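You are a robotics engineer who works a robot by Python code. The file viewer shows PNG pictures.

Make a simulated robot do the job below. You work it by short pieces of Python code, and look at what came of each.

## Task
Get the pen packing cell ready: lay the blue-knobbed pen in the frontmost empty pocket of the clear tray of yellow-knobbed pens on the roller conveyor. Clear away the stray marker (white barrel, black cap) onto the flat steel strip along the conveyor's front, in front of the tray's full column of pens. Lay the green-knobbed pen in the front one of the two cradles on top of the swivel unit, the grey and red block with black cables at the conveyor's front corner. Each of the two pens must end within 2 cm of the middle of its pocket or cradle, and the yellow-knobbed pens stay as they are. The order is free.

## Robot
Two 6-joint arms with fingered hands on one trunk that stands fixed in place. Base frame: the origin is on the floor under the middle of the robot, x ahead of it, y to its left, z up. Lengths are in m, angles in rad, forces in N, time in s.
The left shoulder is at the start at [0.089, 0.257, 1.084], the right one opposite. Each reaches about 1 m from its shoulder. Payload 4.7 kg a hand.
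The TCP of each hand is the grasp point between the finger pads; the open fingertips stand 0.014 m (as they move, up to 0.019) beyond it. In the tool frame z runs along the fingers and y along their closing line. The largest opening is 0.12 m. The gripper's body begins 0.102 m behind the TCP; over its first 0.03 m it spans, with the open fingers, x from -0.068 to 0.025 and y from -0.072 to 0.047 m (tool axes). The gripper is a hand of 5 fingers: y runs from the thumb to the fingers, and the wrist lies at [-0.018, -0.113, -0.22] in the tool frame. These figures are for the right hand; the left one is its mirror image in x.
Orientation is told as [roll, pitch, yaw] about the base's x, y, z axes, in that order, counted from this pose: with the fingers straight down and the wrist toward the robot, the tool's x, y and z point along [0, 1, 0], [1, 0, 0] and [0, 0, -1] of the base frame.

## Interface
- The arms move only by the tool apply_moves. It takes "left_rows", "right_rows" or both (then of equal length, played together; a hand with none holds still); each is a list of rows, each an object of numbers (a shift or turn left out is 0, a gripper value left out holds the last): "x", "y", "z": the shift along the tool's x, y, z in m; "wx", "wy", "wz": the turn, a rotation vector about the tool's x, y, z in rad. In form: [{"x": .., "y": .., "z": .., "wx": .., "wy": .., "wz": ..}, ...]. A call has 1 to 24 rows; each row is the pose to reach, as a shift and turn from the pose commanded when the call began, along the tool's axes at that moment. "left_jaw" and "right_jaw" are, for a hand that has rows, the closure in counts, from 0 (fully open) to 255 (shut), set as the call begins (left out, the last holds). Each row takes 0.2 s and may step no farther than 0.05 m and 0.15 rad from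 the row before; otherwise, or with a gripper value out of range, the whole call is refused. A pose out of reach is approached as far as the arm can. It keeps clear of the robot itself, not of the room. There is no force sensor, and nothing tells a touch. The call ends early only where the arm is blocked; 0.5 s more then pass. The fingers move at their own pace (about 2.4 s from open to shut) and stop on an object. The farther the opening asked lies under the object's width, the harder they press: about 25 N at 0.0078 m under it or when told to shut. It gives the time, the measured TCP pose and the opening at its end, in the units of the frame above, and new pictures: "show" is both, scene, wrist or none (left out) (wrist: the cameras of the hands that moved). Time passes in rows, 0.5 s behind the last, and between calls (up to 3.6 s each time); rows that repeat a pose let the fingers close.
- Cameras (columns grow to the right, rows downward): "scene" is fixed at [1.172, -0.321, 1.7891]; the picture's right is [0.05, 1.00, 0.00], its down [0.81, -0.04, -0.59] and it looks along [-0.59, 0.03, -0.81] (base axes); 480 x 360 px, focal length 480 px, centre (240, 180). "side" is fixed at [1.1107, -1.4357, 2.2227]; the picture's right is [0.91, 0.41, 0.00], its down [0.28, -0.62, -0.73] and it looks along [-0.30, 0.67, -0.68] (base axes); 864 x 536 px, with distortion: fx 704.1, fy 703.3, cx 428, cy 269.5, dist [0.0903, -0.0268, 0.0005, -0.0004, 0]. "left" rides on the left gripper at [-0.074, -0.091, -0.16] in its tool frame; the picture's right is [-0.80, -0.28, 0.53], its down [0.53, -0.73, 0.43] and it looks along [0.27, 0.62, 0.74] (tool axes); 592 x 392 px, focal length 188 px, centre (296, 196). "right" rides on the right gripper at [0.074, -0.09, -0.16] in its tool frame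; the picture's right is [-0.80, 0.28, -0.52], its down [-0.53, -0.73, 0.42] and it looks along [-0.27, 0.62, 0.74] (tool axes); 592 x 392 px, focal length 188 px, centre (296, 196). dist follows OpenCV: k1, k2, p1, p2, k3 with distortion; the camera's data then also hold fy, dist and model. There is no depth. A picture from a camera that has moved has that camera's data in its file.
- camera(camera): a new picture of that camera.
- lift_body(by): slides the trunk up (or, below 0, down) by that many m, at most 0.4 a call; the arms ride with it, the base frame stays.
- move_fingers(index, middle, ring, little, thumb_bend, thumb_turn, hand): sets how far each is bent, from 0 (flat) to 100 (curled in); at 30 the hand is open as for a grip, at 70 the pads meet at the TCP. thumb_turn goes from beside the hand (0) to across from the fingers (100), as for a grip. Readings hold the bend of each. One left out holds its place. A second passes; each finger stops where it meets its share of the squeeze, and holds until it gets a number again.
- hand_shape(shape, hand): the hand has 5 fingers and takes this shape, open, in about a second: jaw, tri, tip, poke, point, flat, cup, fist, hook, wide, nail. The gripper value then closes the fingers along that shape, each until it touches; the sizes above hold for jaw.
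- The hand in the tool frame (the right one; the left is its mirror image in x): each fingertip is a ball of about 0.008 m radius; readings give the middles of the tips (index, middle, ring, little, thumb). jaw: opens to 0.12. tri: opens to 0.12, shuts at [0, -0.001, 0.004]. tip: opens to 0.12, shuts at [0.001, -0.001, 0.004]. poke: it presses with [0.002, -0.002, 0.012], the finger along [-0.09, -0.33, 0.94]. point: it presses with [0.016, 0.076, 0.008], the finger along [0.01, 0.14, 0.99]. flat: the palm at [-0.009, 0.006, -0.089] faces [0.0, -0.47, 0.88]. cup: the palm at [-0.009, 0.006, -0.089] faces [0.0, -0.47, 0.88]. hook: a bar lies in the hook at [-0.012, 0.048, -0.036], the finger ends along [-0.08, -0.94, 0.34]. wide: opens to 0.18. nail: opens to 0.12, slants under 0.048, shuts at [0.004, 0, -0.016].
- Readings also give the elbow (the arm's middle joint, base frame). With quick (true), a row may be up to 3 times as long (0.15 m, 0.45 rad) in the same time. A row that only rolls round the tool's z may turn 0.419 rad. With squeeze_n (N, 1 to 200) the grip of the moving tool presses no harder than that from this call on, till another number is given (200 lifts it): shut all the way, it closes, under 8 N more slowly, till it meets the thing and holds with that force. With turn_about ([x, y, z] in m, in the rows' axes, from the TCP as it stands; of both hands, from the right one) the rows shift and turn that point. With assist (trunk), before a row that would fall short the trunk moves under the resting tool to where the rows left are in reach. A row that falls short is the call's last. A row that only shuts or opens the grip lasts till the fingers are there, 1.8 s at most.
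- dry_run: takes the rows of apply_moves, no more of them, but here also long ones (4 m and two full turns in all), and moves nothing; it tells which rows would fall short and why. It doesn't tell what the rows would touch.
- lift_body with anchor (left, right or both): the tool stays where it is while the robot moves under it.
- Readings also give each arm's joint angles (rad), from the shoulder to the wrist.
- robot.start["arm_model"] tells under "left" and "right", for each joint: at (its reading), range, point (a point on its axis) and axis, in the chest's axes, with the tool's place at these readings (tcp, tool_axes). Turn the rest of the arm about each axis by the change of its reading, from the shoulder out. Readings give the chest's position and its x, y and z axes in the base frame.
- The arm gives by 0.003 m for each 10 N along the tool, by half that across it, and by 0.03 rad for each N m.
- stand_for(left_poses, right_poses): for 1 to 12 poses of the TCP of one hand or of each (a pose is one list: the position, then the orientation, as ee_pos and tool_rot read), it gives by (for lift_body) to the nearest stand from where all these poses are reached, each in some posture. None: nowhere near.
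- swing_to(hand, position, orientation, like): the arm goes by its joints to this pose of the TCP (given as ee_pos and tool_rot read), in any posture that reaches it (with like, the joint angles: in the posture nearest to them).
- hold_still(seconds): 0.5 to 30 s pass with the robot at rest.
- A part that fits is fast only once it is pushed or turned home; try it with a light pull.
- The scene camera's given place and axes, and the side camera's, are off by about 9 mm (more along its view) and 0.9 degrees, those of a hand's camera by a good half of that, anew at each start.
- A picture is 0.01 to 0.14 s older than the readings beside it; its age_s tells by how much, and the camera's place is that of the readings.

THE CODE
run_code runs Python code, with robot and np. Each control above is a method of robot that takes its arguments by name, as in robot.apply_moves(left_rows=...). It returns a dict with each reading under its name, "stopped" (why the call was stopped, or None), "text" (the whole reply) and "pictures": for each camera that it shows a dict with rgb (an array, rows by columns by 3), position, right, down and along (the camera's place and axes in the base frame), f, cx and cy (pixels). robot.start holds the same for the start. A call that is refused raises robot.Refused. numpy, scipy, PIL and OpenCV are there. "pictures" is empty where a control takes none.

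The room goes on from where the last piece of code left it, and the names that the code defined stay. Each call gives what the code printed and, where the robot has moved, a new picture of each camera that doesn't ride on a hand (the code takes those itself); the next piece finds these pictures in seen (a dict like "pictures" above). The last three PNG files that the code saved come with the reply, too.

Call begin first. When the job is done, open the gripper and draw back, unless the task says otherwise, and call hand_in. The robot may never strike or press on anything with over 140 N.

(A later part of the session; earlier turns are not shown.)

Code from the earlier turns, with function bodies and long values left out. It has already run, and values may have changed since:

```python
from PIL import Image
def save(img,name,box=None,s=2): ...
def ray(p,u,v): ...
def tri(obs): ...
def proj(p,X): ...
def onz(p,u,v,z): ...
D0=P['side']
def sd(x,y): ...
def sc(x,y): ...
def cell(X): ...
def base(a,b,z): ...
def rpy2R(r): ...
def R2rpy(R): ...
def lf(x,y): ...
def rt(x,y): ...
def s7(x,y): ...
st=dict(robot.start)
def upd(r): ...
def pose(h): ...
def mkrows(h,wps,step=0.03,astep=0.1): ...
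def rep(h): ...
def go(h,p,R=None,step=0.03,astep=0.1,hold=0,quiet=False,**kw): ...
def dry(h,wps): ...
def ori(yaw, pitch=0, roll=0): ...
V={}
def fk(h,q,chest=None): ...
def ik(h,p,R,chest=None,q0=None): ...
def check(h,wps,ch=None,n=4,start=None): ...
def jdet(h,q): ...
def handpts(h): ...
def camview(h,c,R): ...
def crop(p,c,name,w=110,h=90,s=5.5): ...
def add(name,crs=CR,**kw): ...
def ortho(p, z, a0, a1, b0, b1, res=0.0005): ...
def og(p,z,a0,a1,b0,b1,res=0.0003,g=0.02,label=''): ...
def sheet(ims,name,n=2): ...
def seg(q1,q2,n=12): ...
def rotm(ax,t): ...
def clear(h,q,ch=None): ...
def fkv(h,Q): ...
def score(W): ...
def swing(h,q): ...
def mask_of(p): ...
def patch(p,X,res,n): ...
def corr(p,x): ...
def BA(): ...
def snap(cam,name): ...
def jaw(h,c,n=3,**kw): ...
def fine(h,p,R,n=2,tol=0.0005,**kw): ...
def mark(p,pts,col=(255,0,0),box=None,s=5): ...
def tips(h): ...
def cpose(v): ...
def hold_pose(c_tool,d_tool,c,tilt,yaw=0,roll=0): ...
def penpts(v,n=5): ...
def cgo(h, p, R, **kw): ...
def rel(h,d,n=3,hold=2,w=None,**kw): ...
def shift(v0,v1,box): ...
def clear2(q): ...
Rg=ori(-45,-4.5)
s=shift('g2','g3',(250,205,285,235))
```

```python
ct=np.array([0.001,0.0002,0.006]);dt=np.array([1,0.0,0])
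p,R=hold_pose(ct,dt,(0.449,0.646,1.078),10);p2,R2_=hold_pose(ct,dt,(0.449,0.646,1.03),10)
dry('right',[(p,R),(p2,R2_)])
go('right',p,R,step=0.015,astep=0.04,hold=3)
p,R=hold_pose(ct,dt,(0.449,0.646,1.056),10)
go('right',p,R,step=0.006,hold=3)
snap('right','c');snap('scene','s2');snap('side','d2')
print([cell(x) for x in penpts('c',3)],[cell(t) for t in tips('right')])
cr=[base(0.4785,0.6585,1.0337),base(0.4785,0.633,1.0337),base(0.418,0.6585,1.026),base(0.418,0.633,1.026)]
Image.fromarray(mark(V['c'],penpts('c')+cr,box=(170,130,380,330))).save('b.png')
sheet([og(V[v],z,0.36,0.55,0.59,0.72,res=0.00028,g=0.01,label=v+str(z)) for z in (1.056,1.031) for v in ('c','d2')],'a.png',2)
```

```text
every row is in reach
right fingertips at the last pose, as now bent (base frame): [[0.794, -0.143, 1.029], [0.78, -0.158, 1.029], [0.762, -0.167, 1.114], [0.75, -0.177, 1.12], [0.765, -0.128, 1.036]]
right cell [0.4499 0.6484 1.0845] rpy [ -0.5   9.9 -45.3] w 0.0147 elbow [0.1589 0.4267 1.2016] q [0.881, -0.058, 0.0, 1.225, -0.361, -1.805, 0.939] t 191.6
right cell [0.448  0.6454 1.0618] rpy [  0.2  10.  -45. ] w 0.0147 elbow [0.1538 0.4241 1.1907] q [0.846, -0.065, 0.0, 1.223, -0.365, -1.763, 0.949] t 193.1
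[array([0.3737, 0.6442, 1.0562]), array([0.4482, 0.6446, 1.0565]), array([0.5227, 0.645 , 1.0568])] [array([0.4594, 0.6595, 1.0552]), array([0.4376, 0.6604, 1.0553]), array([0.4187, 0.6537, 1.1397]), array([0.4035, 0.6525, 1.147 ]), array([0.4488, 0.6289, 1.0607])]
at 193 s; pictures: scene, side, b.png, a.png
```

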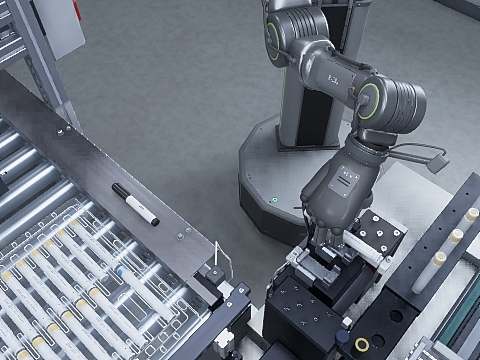

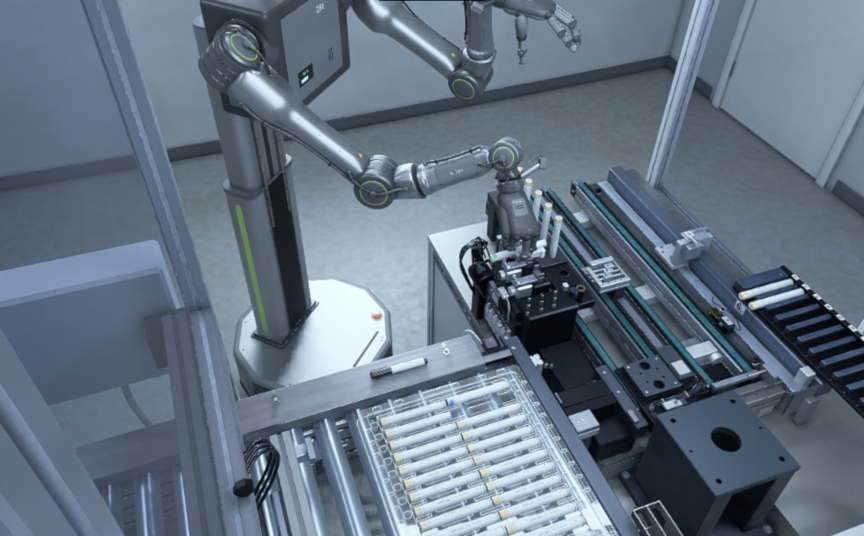

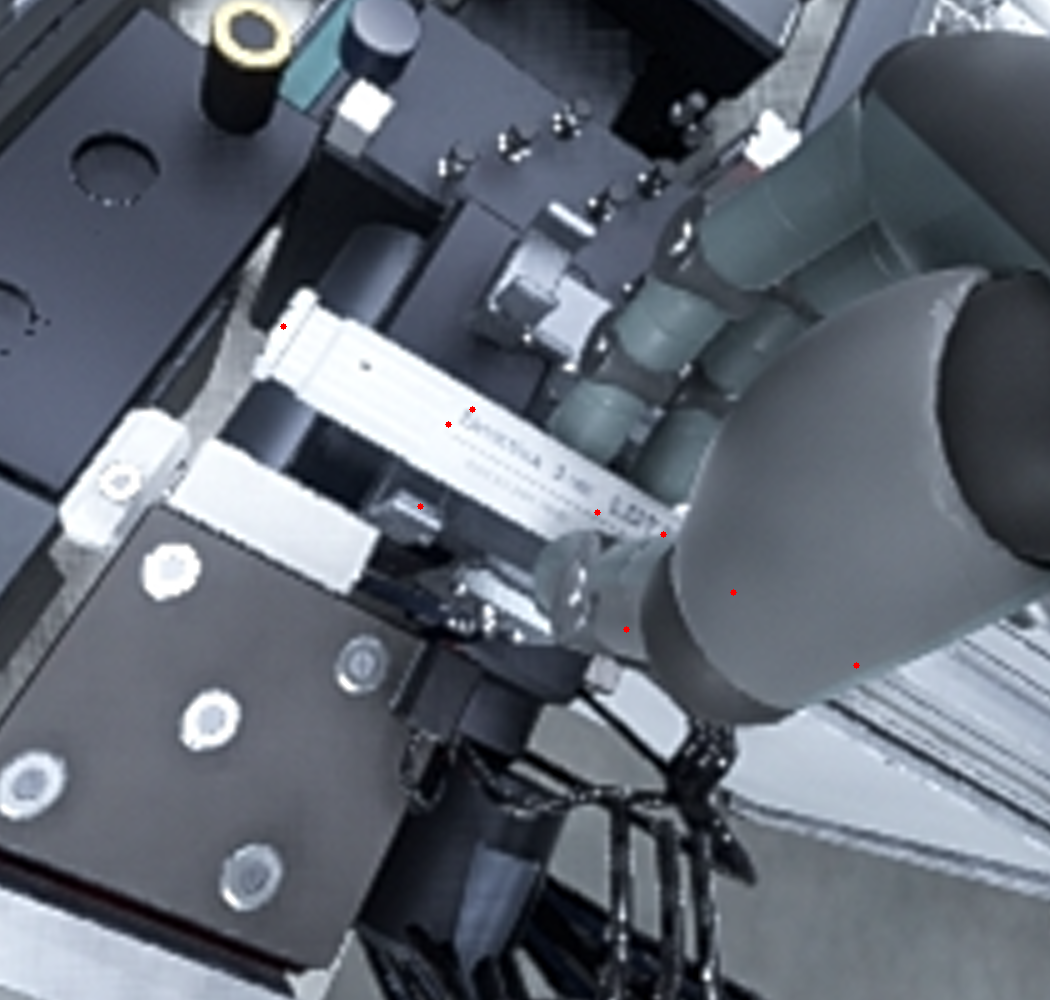

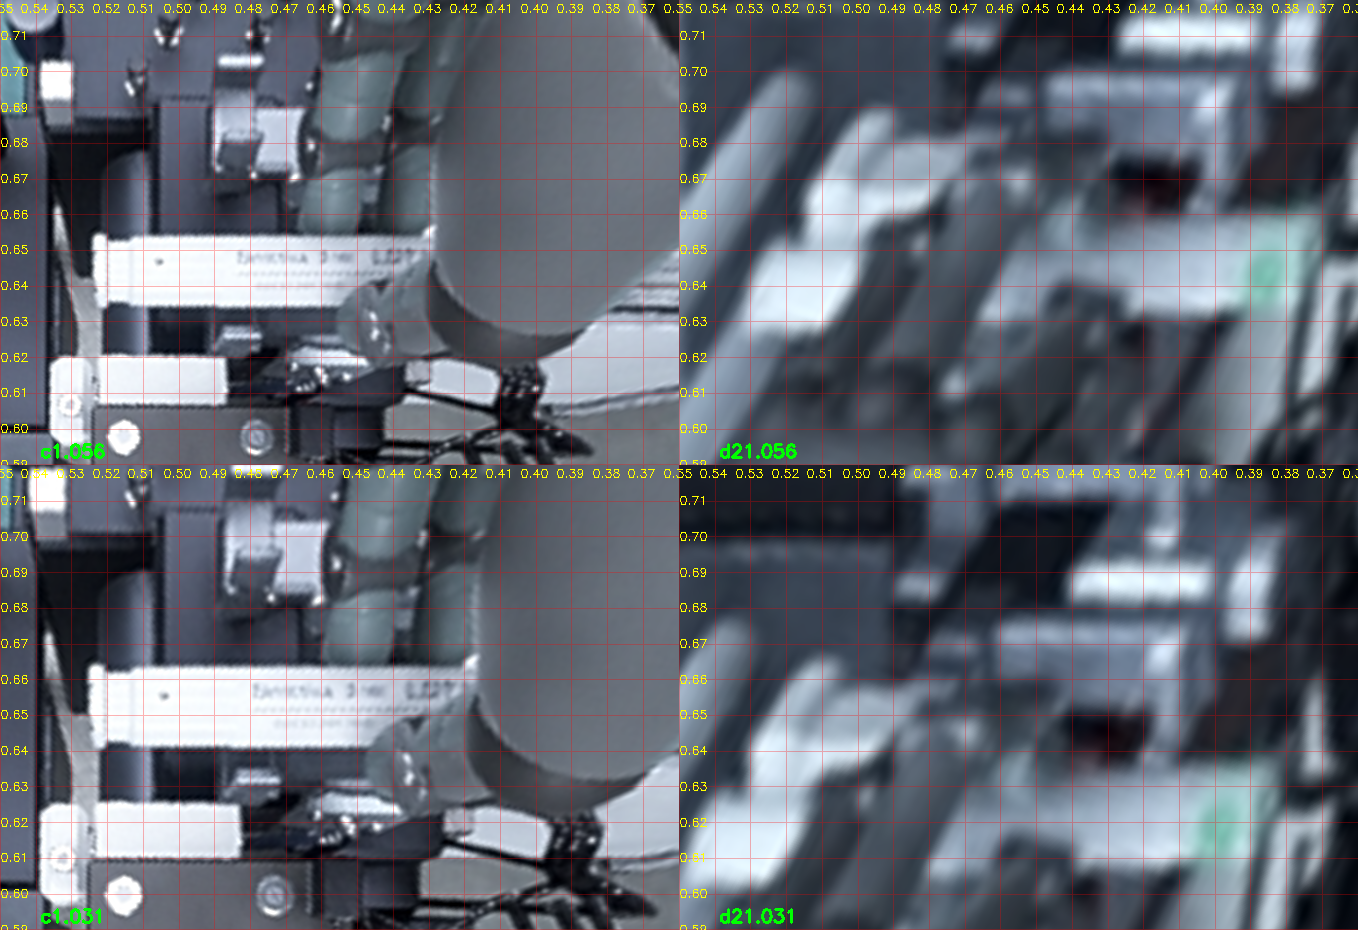

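```python
snap('right','k0');ims=[]
for d,n in (((0.0015,0.0007,-0.013),4),((0,0,-0.007),3)):
    rel('right',d,n=n,hold=3);snap('right','c')
    print([cell(x) for x in penpts('c',3)],shift('k0','c',(250,205,285,235)))
    ims.append(mark(V['c'],cr,box=(190,150,340,290)))
sheet(ims,'a.png');snap('side','d2');snap('scene','s2')
sheet([og(V[v],1.035,0.36,0.55,0.59,0.72,res=0.00028,g=0.01,label=v) for v in ('c','s2')],'b.png',2)
```

```text
right cell [0.4494 0.6463 1.0477] rpy [  0.2  10.  -45. ] w 0.0147 elbow [0.1527 0.4195 1.189 ] q [0.84, -0.068, 0.0, 1.194, -0.367, -1.726, 0.962] t 194.6
[array([0.3752, 0.6459, 1.0428]), array([0.4497, 0.6461, 1.043 ]), array([0.5242, 0.6464, 1.0432])] (0.0, -0.2, 0.93)
right cell [0.4489 0.6471 1.0419] rpy [  0.2  10.  -45. ] w 0.0147 elbow [0.1498 0.4194 1.1891] q [0.833, -0.07, 0.0, 1.182, -0.368, -1.71, 0.965] t 195.9
[array([0.3746, 0.6454, 1.0351]), array([0.4491, 0.6457, 1.0353]), array([0.5236, 0.6459, 1.0355])] (0.0, 0.0, 0.88)
at 196 s; pictures: scene, side, a.png, b.png
```

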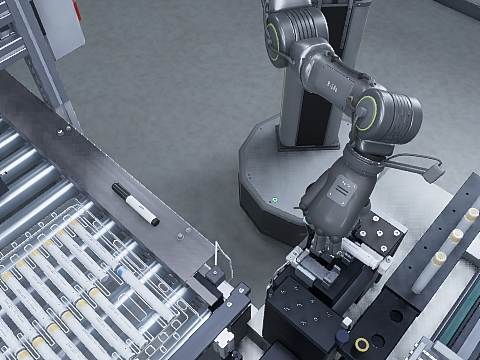

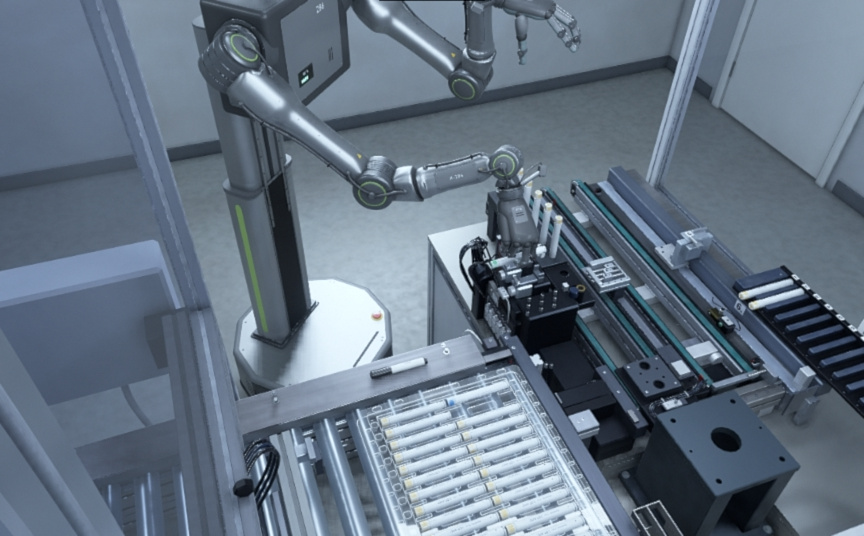

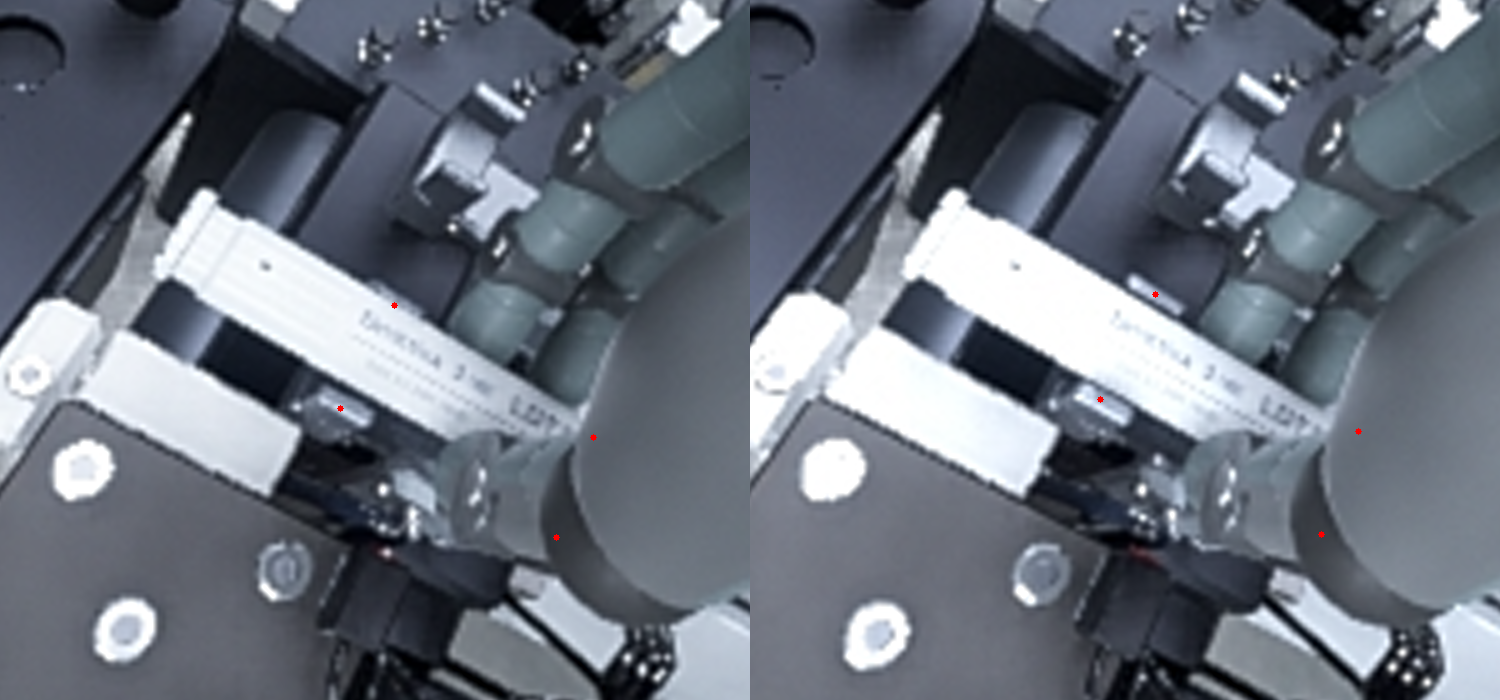

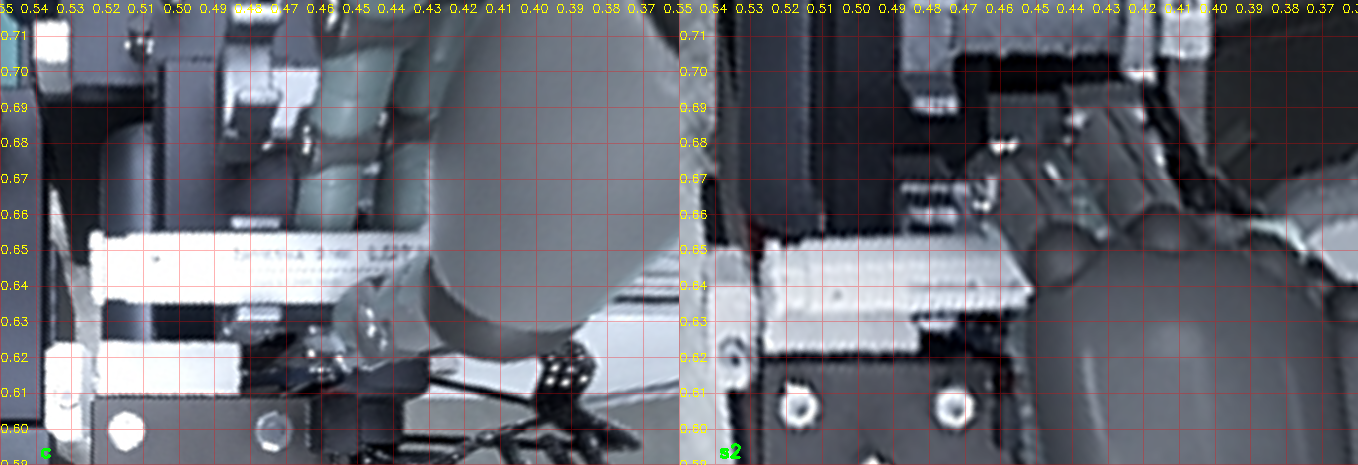

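```python
rel('right',(0,0,-0.0045),n=3,hold=3);snap('right','k1')
print([cell(x) for x in penpts('k1',3)],shift('k0','k1',(250,205,285,235)))
jaw('right',205,5);snap('right','k2')
upd(robot.hold_still(seconds=1.0));snap('right','k3');print(shift('k1','k2',(250,205,285,235)),shift('k2','k3',(250,205,285,235)))
sheet([mark(V[v],[],box=(190,150,340,290)) for v in('k1','k3')],'a.png')
```

```text
right cell [0.4487 0.6469 1.0366] rpy [  0.1  10.  -45. ] w 0.0144 elbow [0.1519 0.4168 1.1818] q [0.831, -0.072, 0.0, 1.171, -0.37, -1.7, 0.97] t 197.4
[array([0.3754, 0.6453, 1.032 ]), array([0.4499, 0.6454, 1.0321]), array([0.5244, 0.6456, 1.0321])] (0.0, 0.4, 0.87)
jaw 205 w 0.0234 bend [62.0, 62.0, 95.0, 96.0, 63.0, 100.0] tips [[0.0102, 0.0201, 0.0057], [-0.0093, 0.0197, 0.0041], [-0.0296, -0.0074, -0.0673], [-0.0427, -0.009, -0.074], [-0.0003, -0.021, 0.0036]]
(0.2, 0.0, 0.97) (0.0, 0.0, 1.0)
at 201 s; pictures: scene, side, a.png
```

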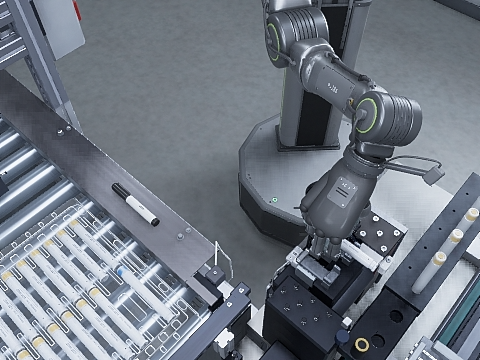

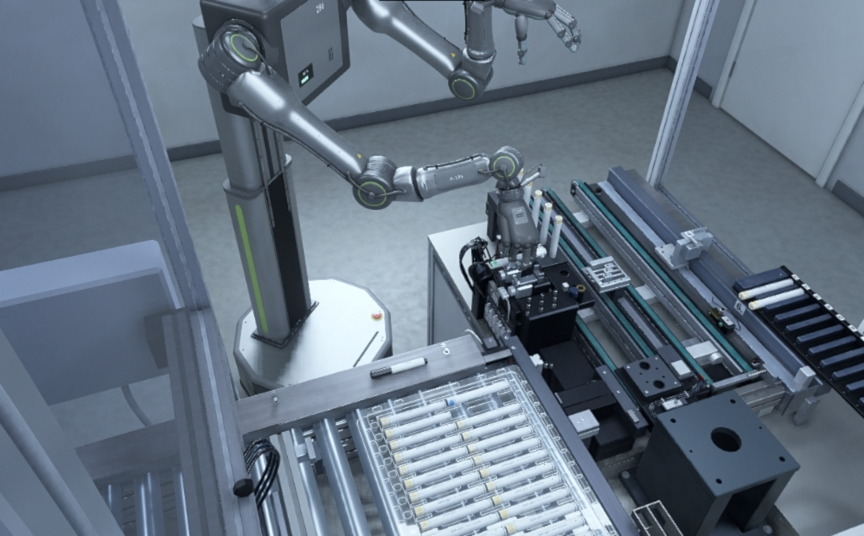

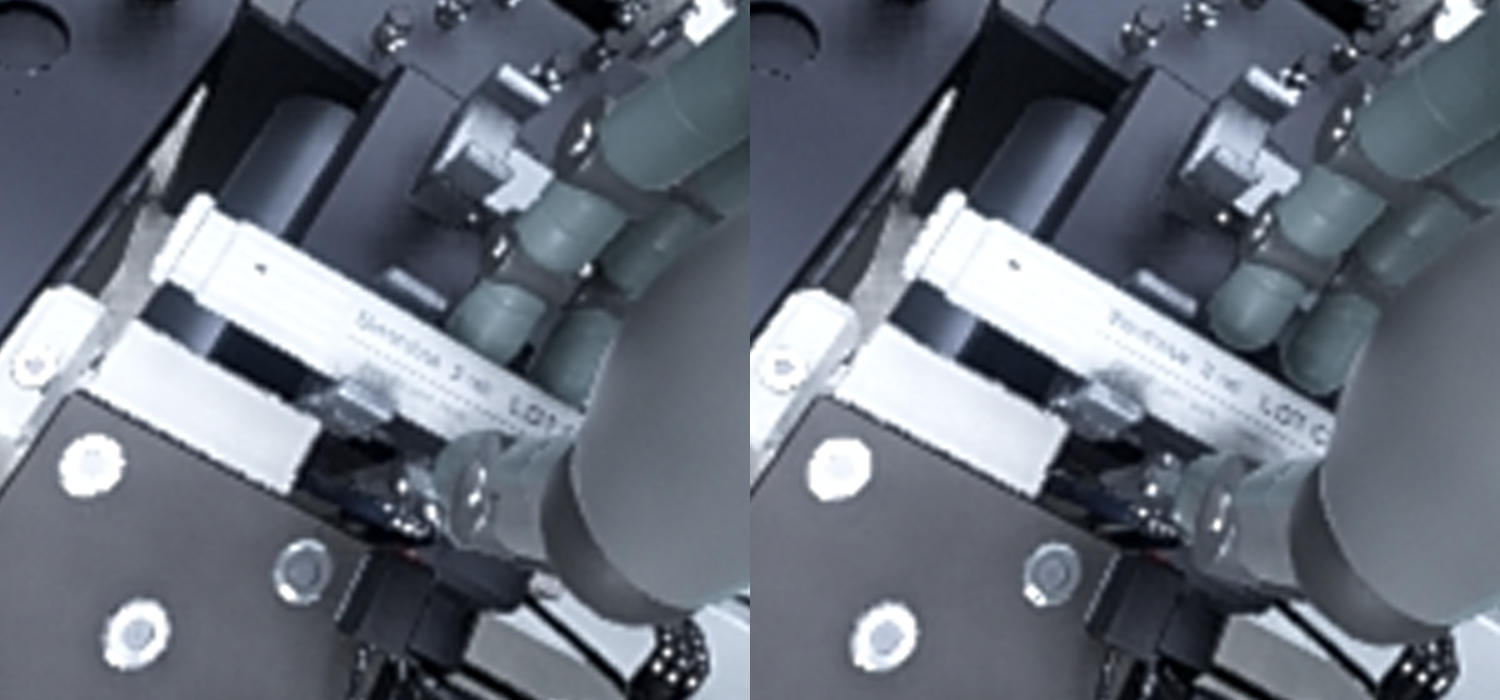

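```python
jaw('right',190,4)
rel('right',(0,0.005,0.045),n=8,hold=0)
go('right',base(0.40,0.71,1.13),ori(-45,-8),step=0.02,astep=0.06,hold=3)
snap('right','f1')
go('right',base(0.22,0.66,1.17),ori(-45,-20),step=0.025,astep=0.06,hold=2,right_jaw=0)
upd(robot.hold_still(seconds=2))
snap('right','f2');snap('scene','s3');snap('side','d3')
sheet([og(V[v],1.031,0.35,0.55,0.59,0.75,res=0.00028,g=0.01,label=v) for v in ('f1','s3','d3','R8')],'a.png',2)
sheet([og(V[v],0.935,-0.2,0.34,0.74,1.10,res=0.0007,g=0.04,label=v) for v in ('s3','S0','d3','D0')],'b.png',2)
im=np.abs(V['d3']['rgb'].astype(float)/V['d3']['rgb'].mean()-D0['rgb'].astype(float)/D0['rgb'].mean()).mean(2)
save(np.clip(im*300,0,255),'c.png',s=1.6)
```

```text
jaw 190 w 0.0288 bend [60.0, 60.0, 95.0, 96.0, 60.0, 100.0] tips [[0.01, 0.0235, 0.0053], [-0.0101, 0.0226, 0.0052], [-0.029, -0.0079, -0.0658], [-0.0425, -0.0097, -0.0733], [0.0004, -0.0248, 0.0039]]
right cell [0.4501 0.6511 1.0819] rpy [  0.2  10.  -45. ] w 0.0288 elbow [0.1547 0.4306 1.1988] q [0.876, -0.051, 0.0, 1.225, -0.349, -1.792, 0.942] t 204.0
right cell [0.3996 0.7106 1.1299] rpy [ -0.1  -8.1 -44.9] w 0.0288 elbow [0.125  0.4243 1.1691] q [0.778, -0.04, 0.0, 1.463, -0.609, -1.702, 0.794] t 205.8
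right cell [0.2186 0.6597 1.1696] rpy [  0.  -19.5 -45.1] w 0.1125 elbow [0.0426 0.3473 1.0832] q [0.435, -0.082, 0.0, 2.168, -0.792, -1.747, 0.428] t 208.2
at 211 s; pictures: scene, side, a.png, b.png, c.png
```

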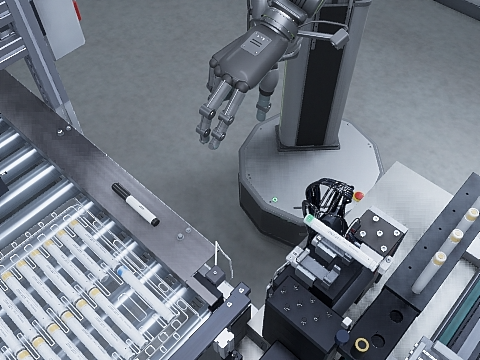

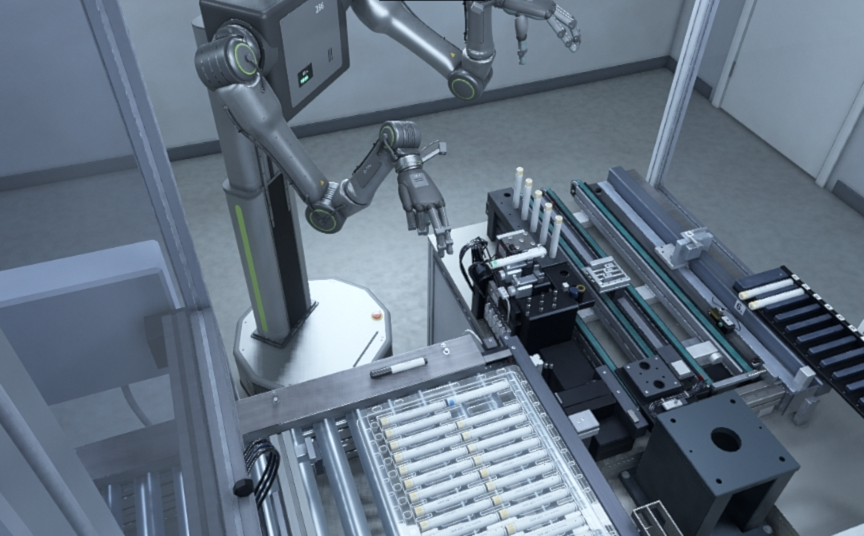

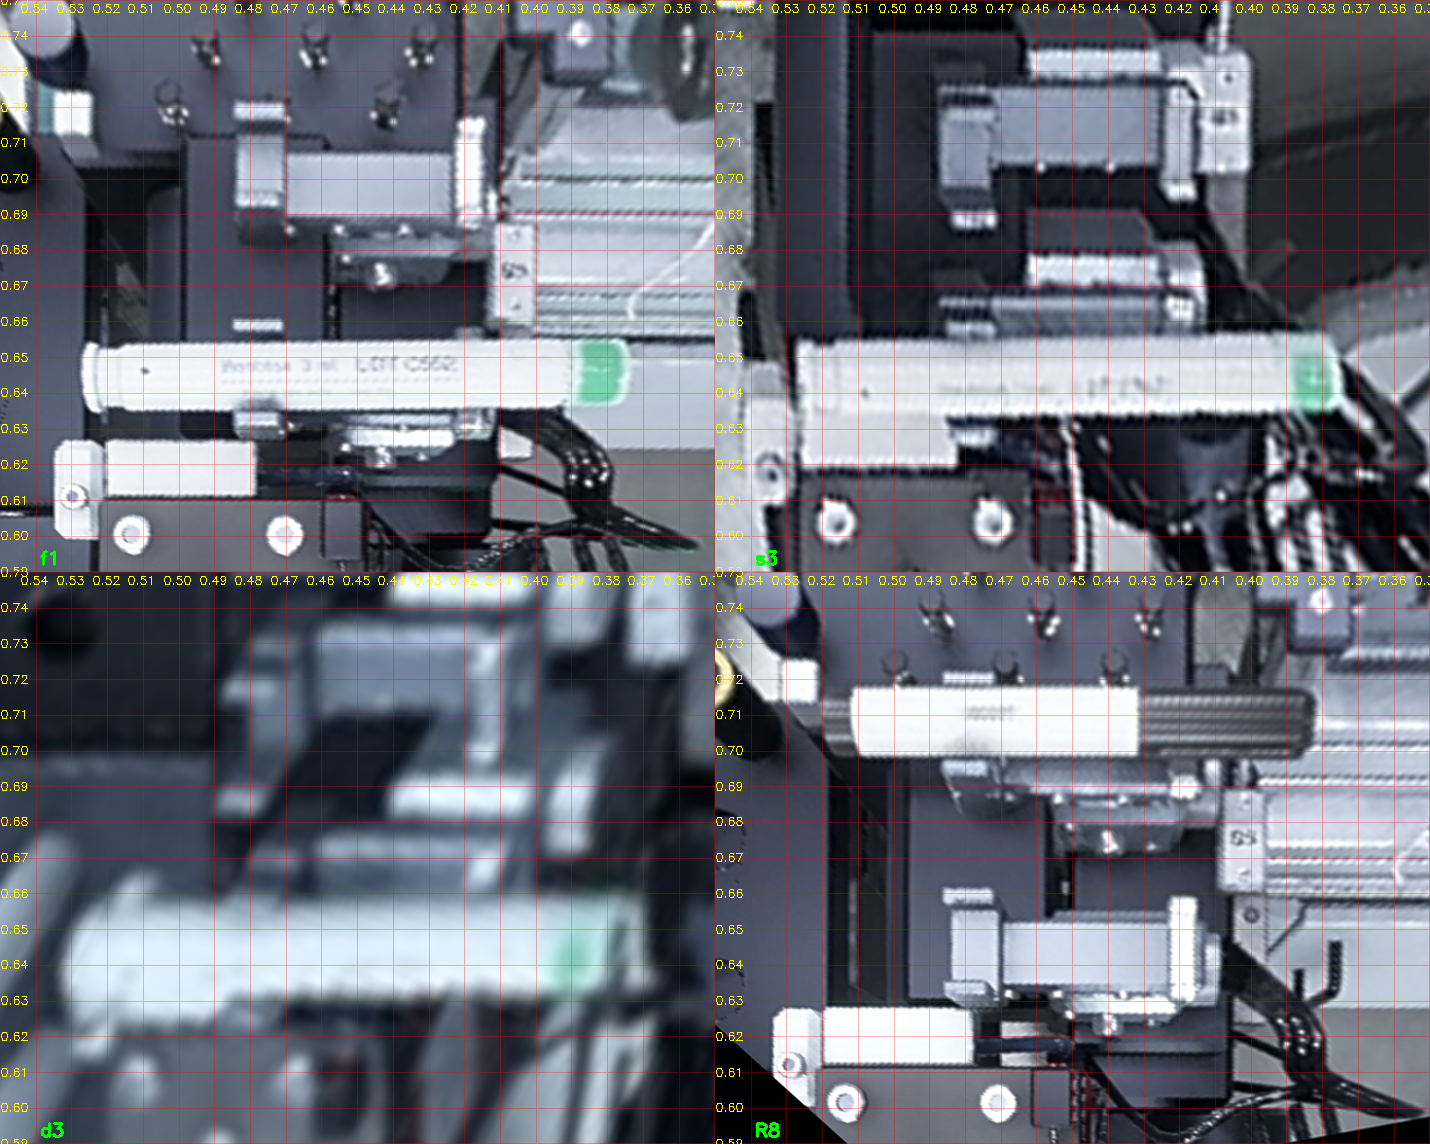

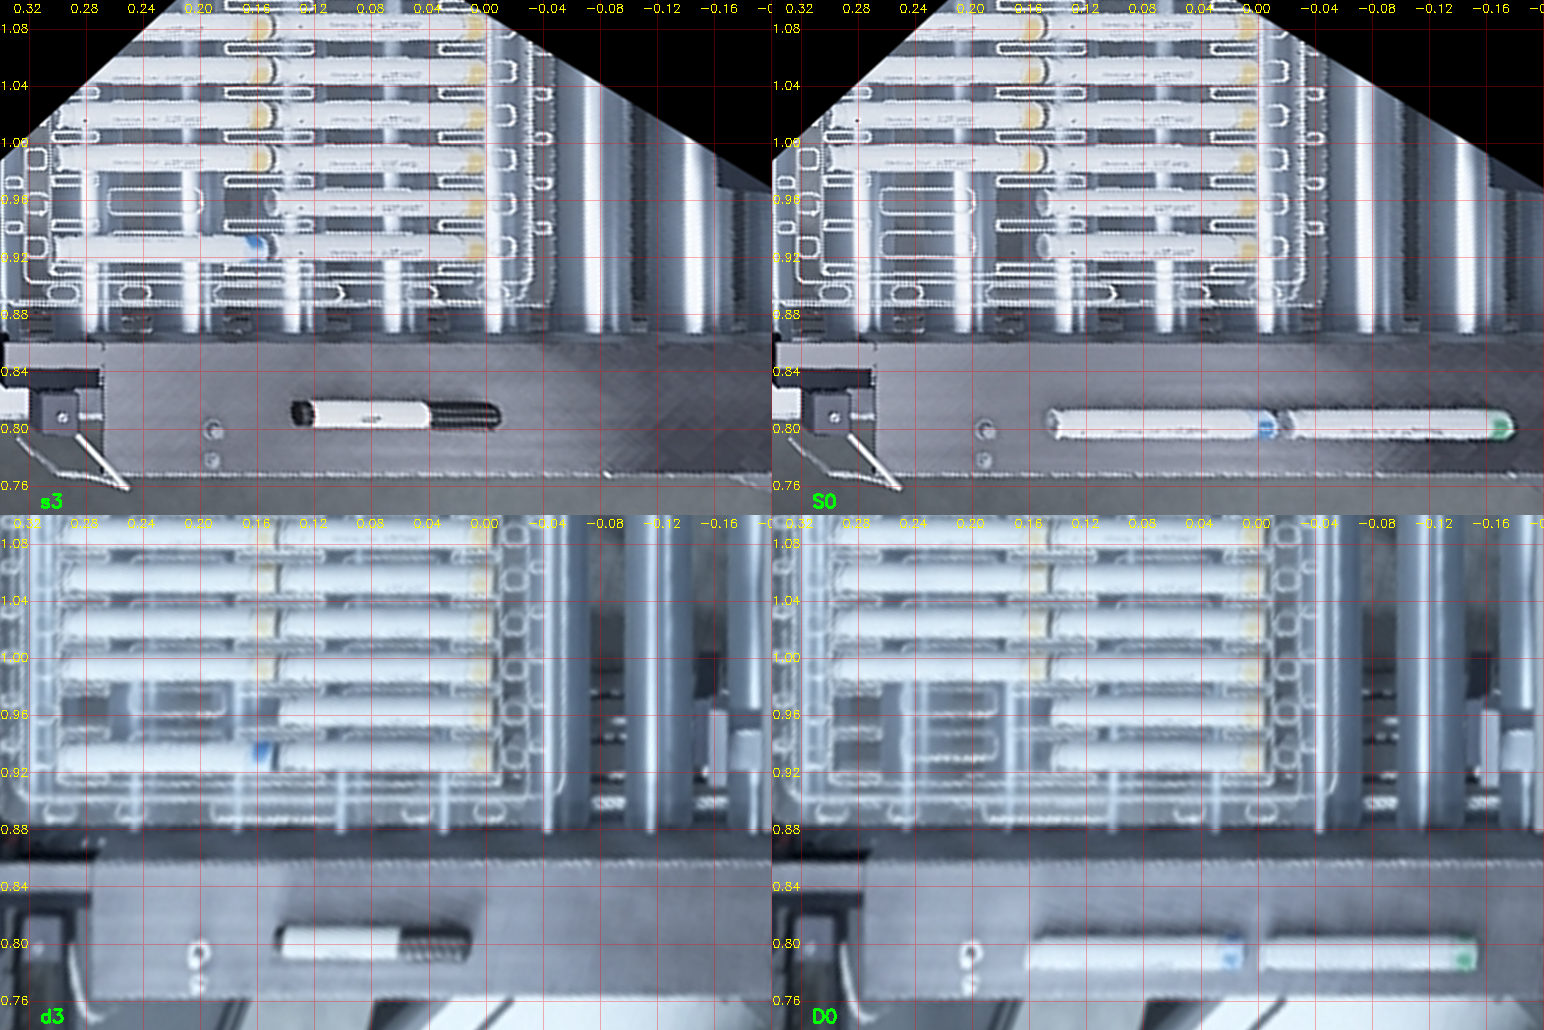

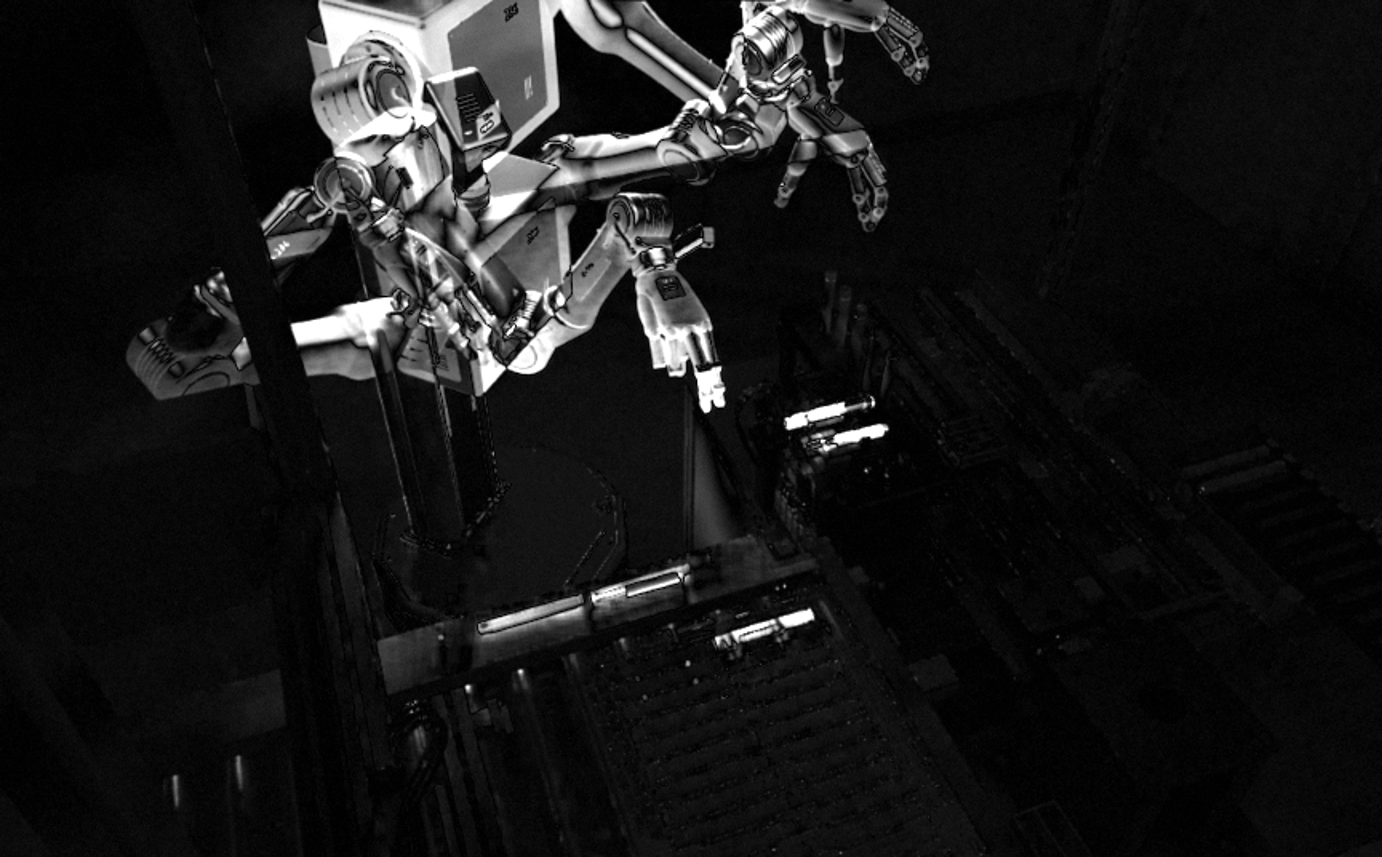

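Request:
hand_in()

```text
Handed in.
```

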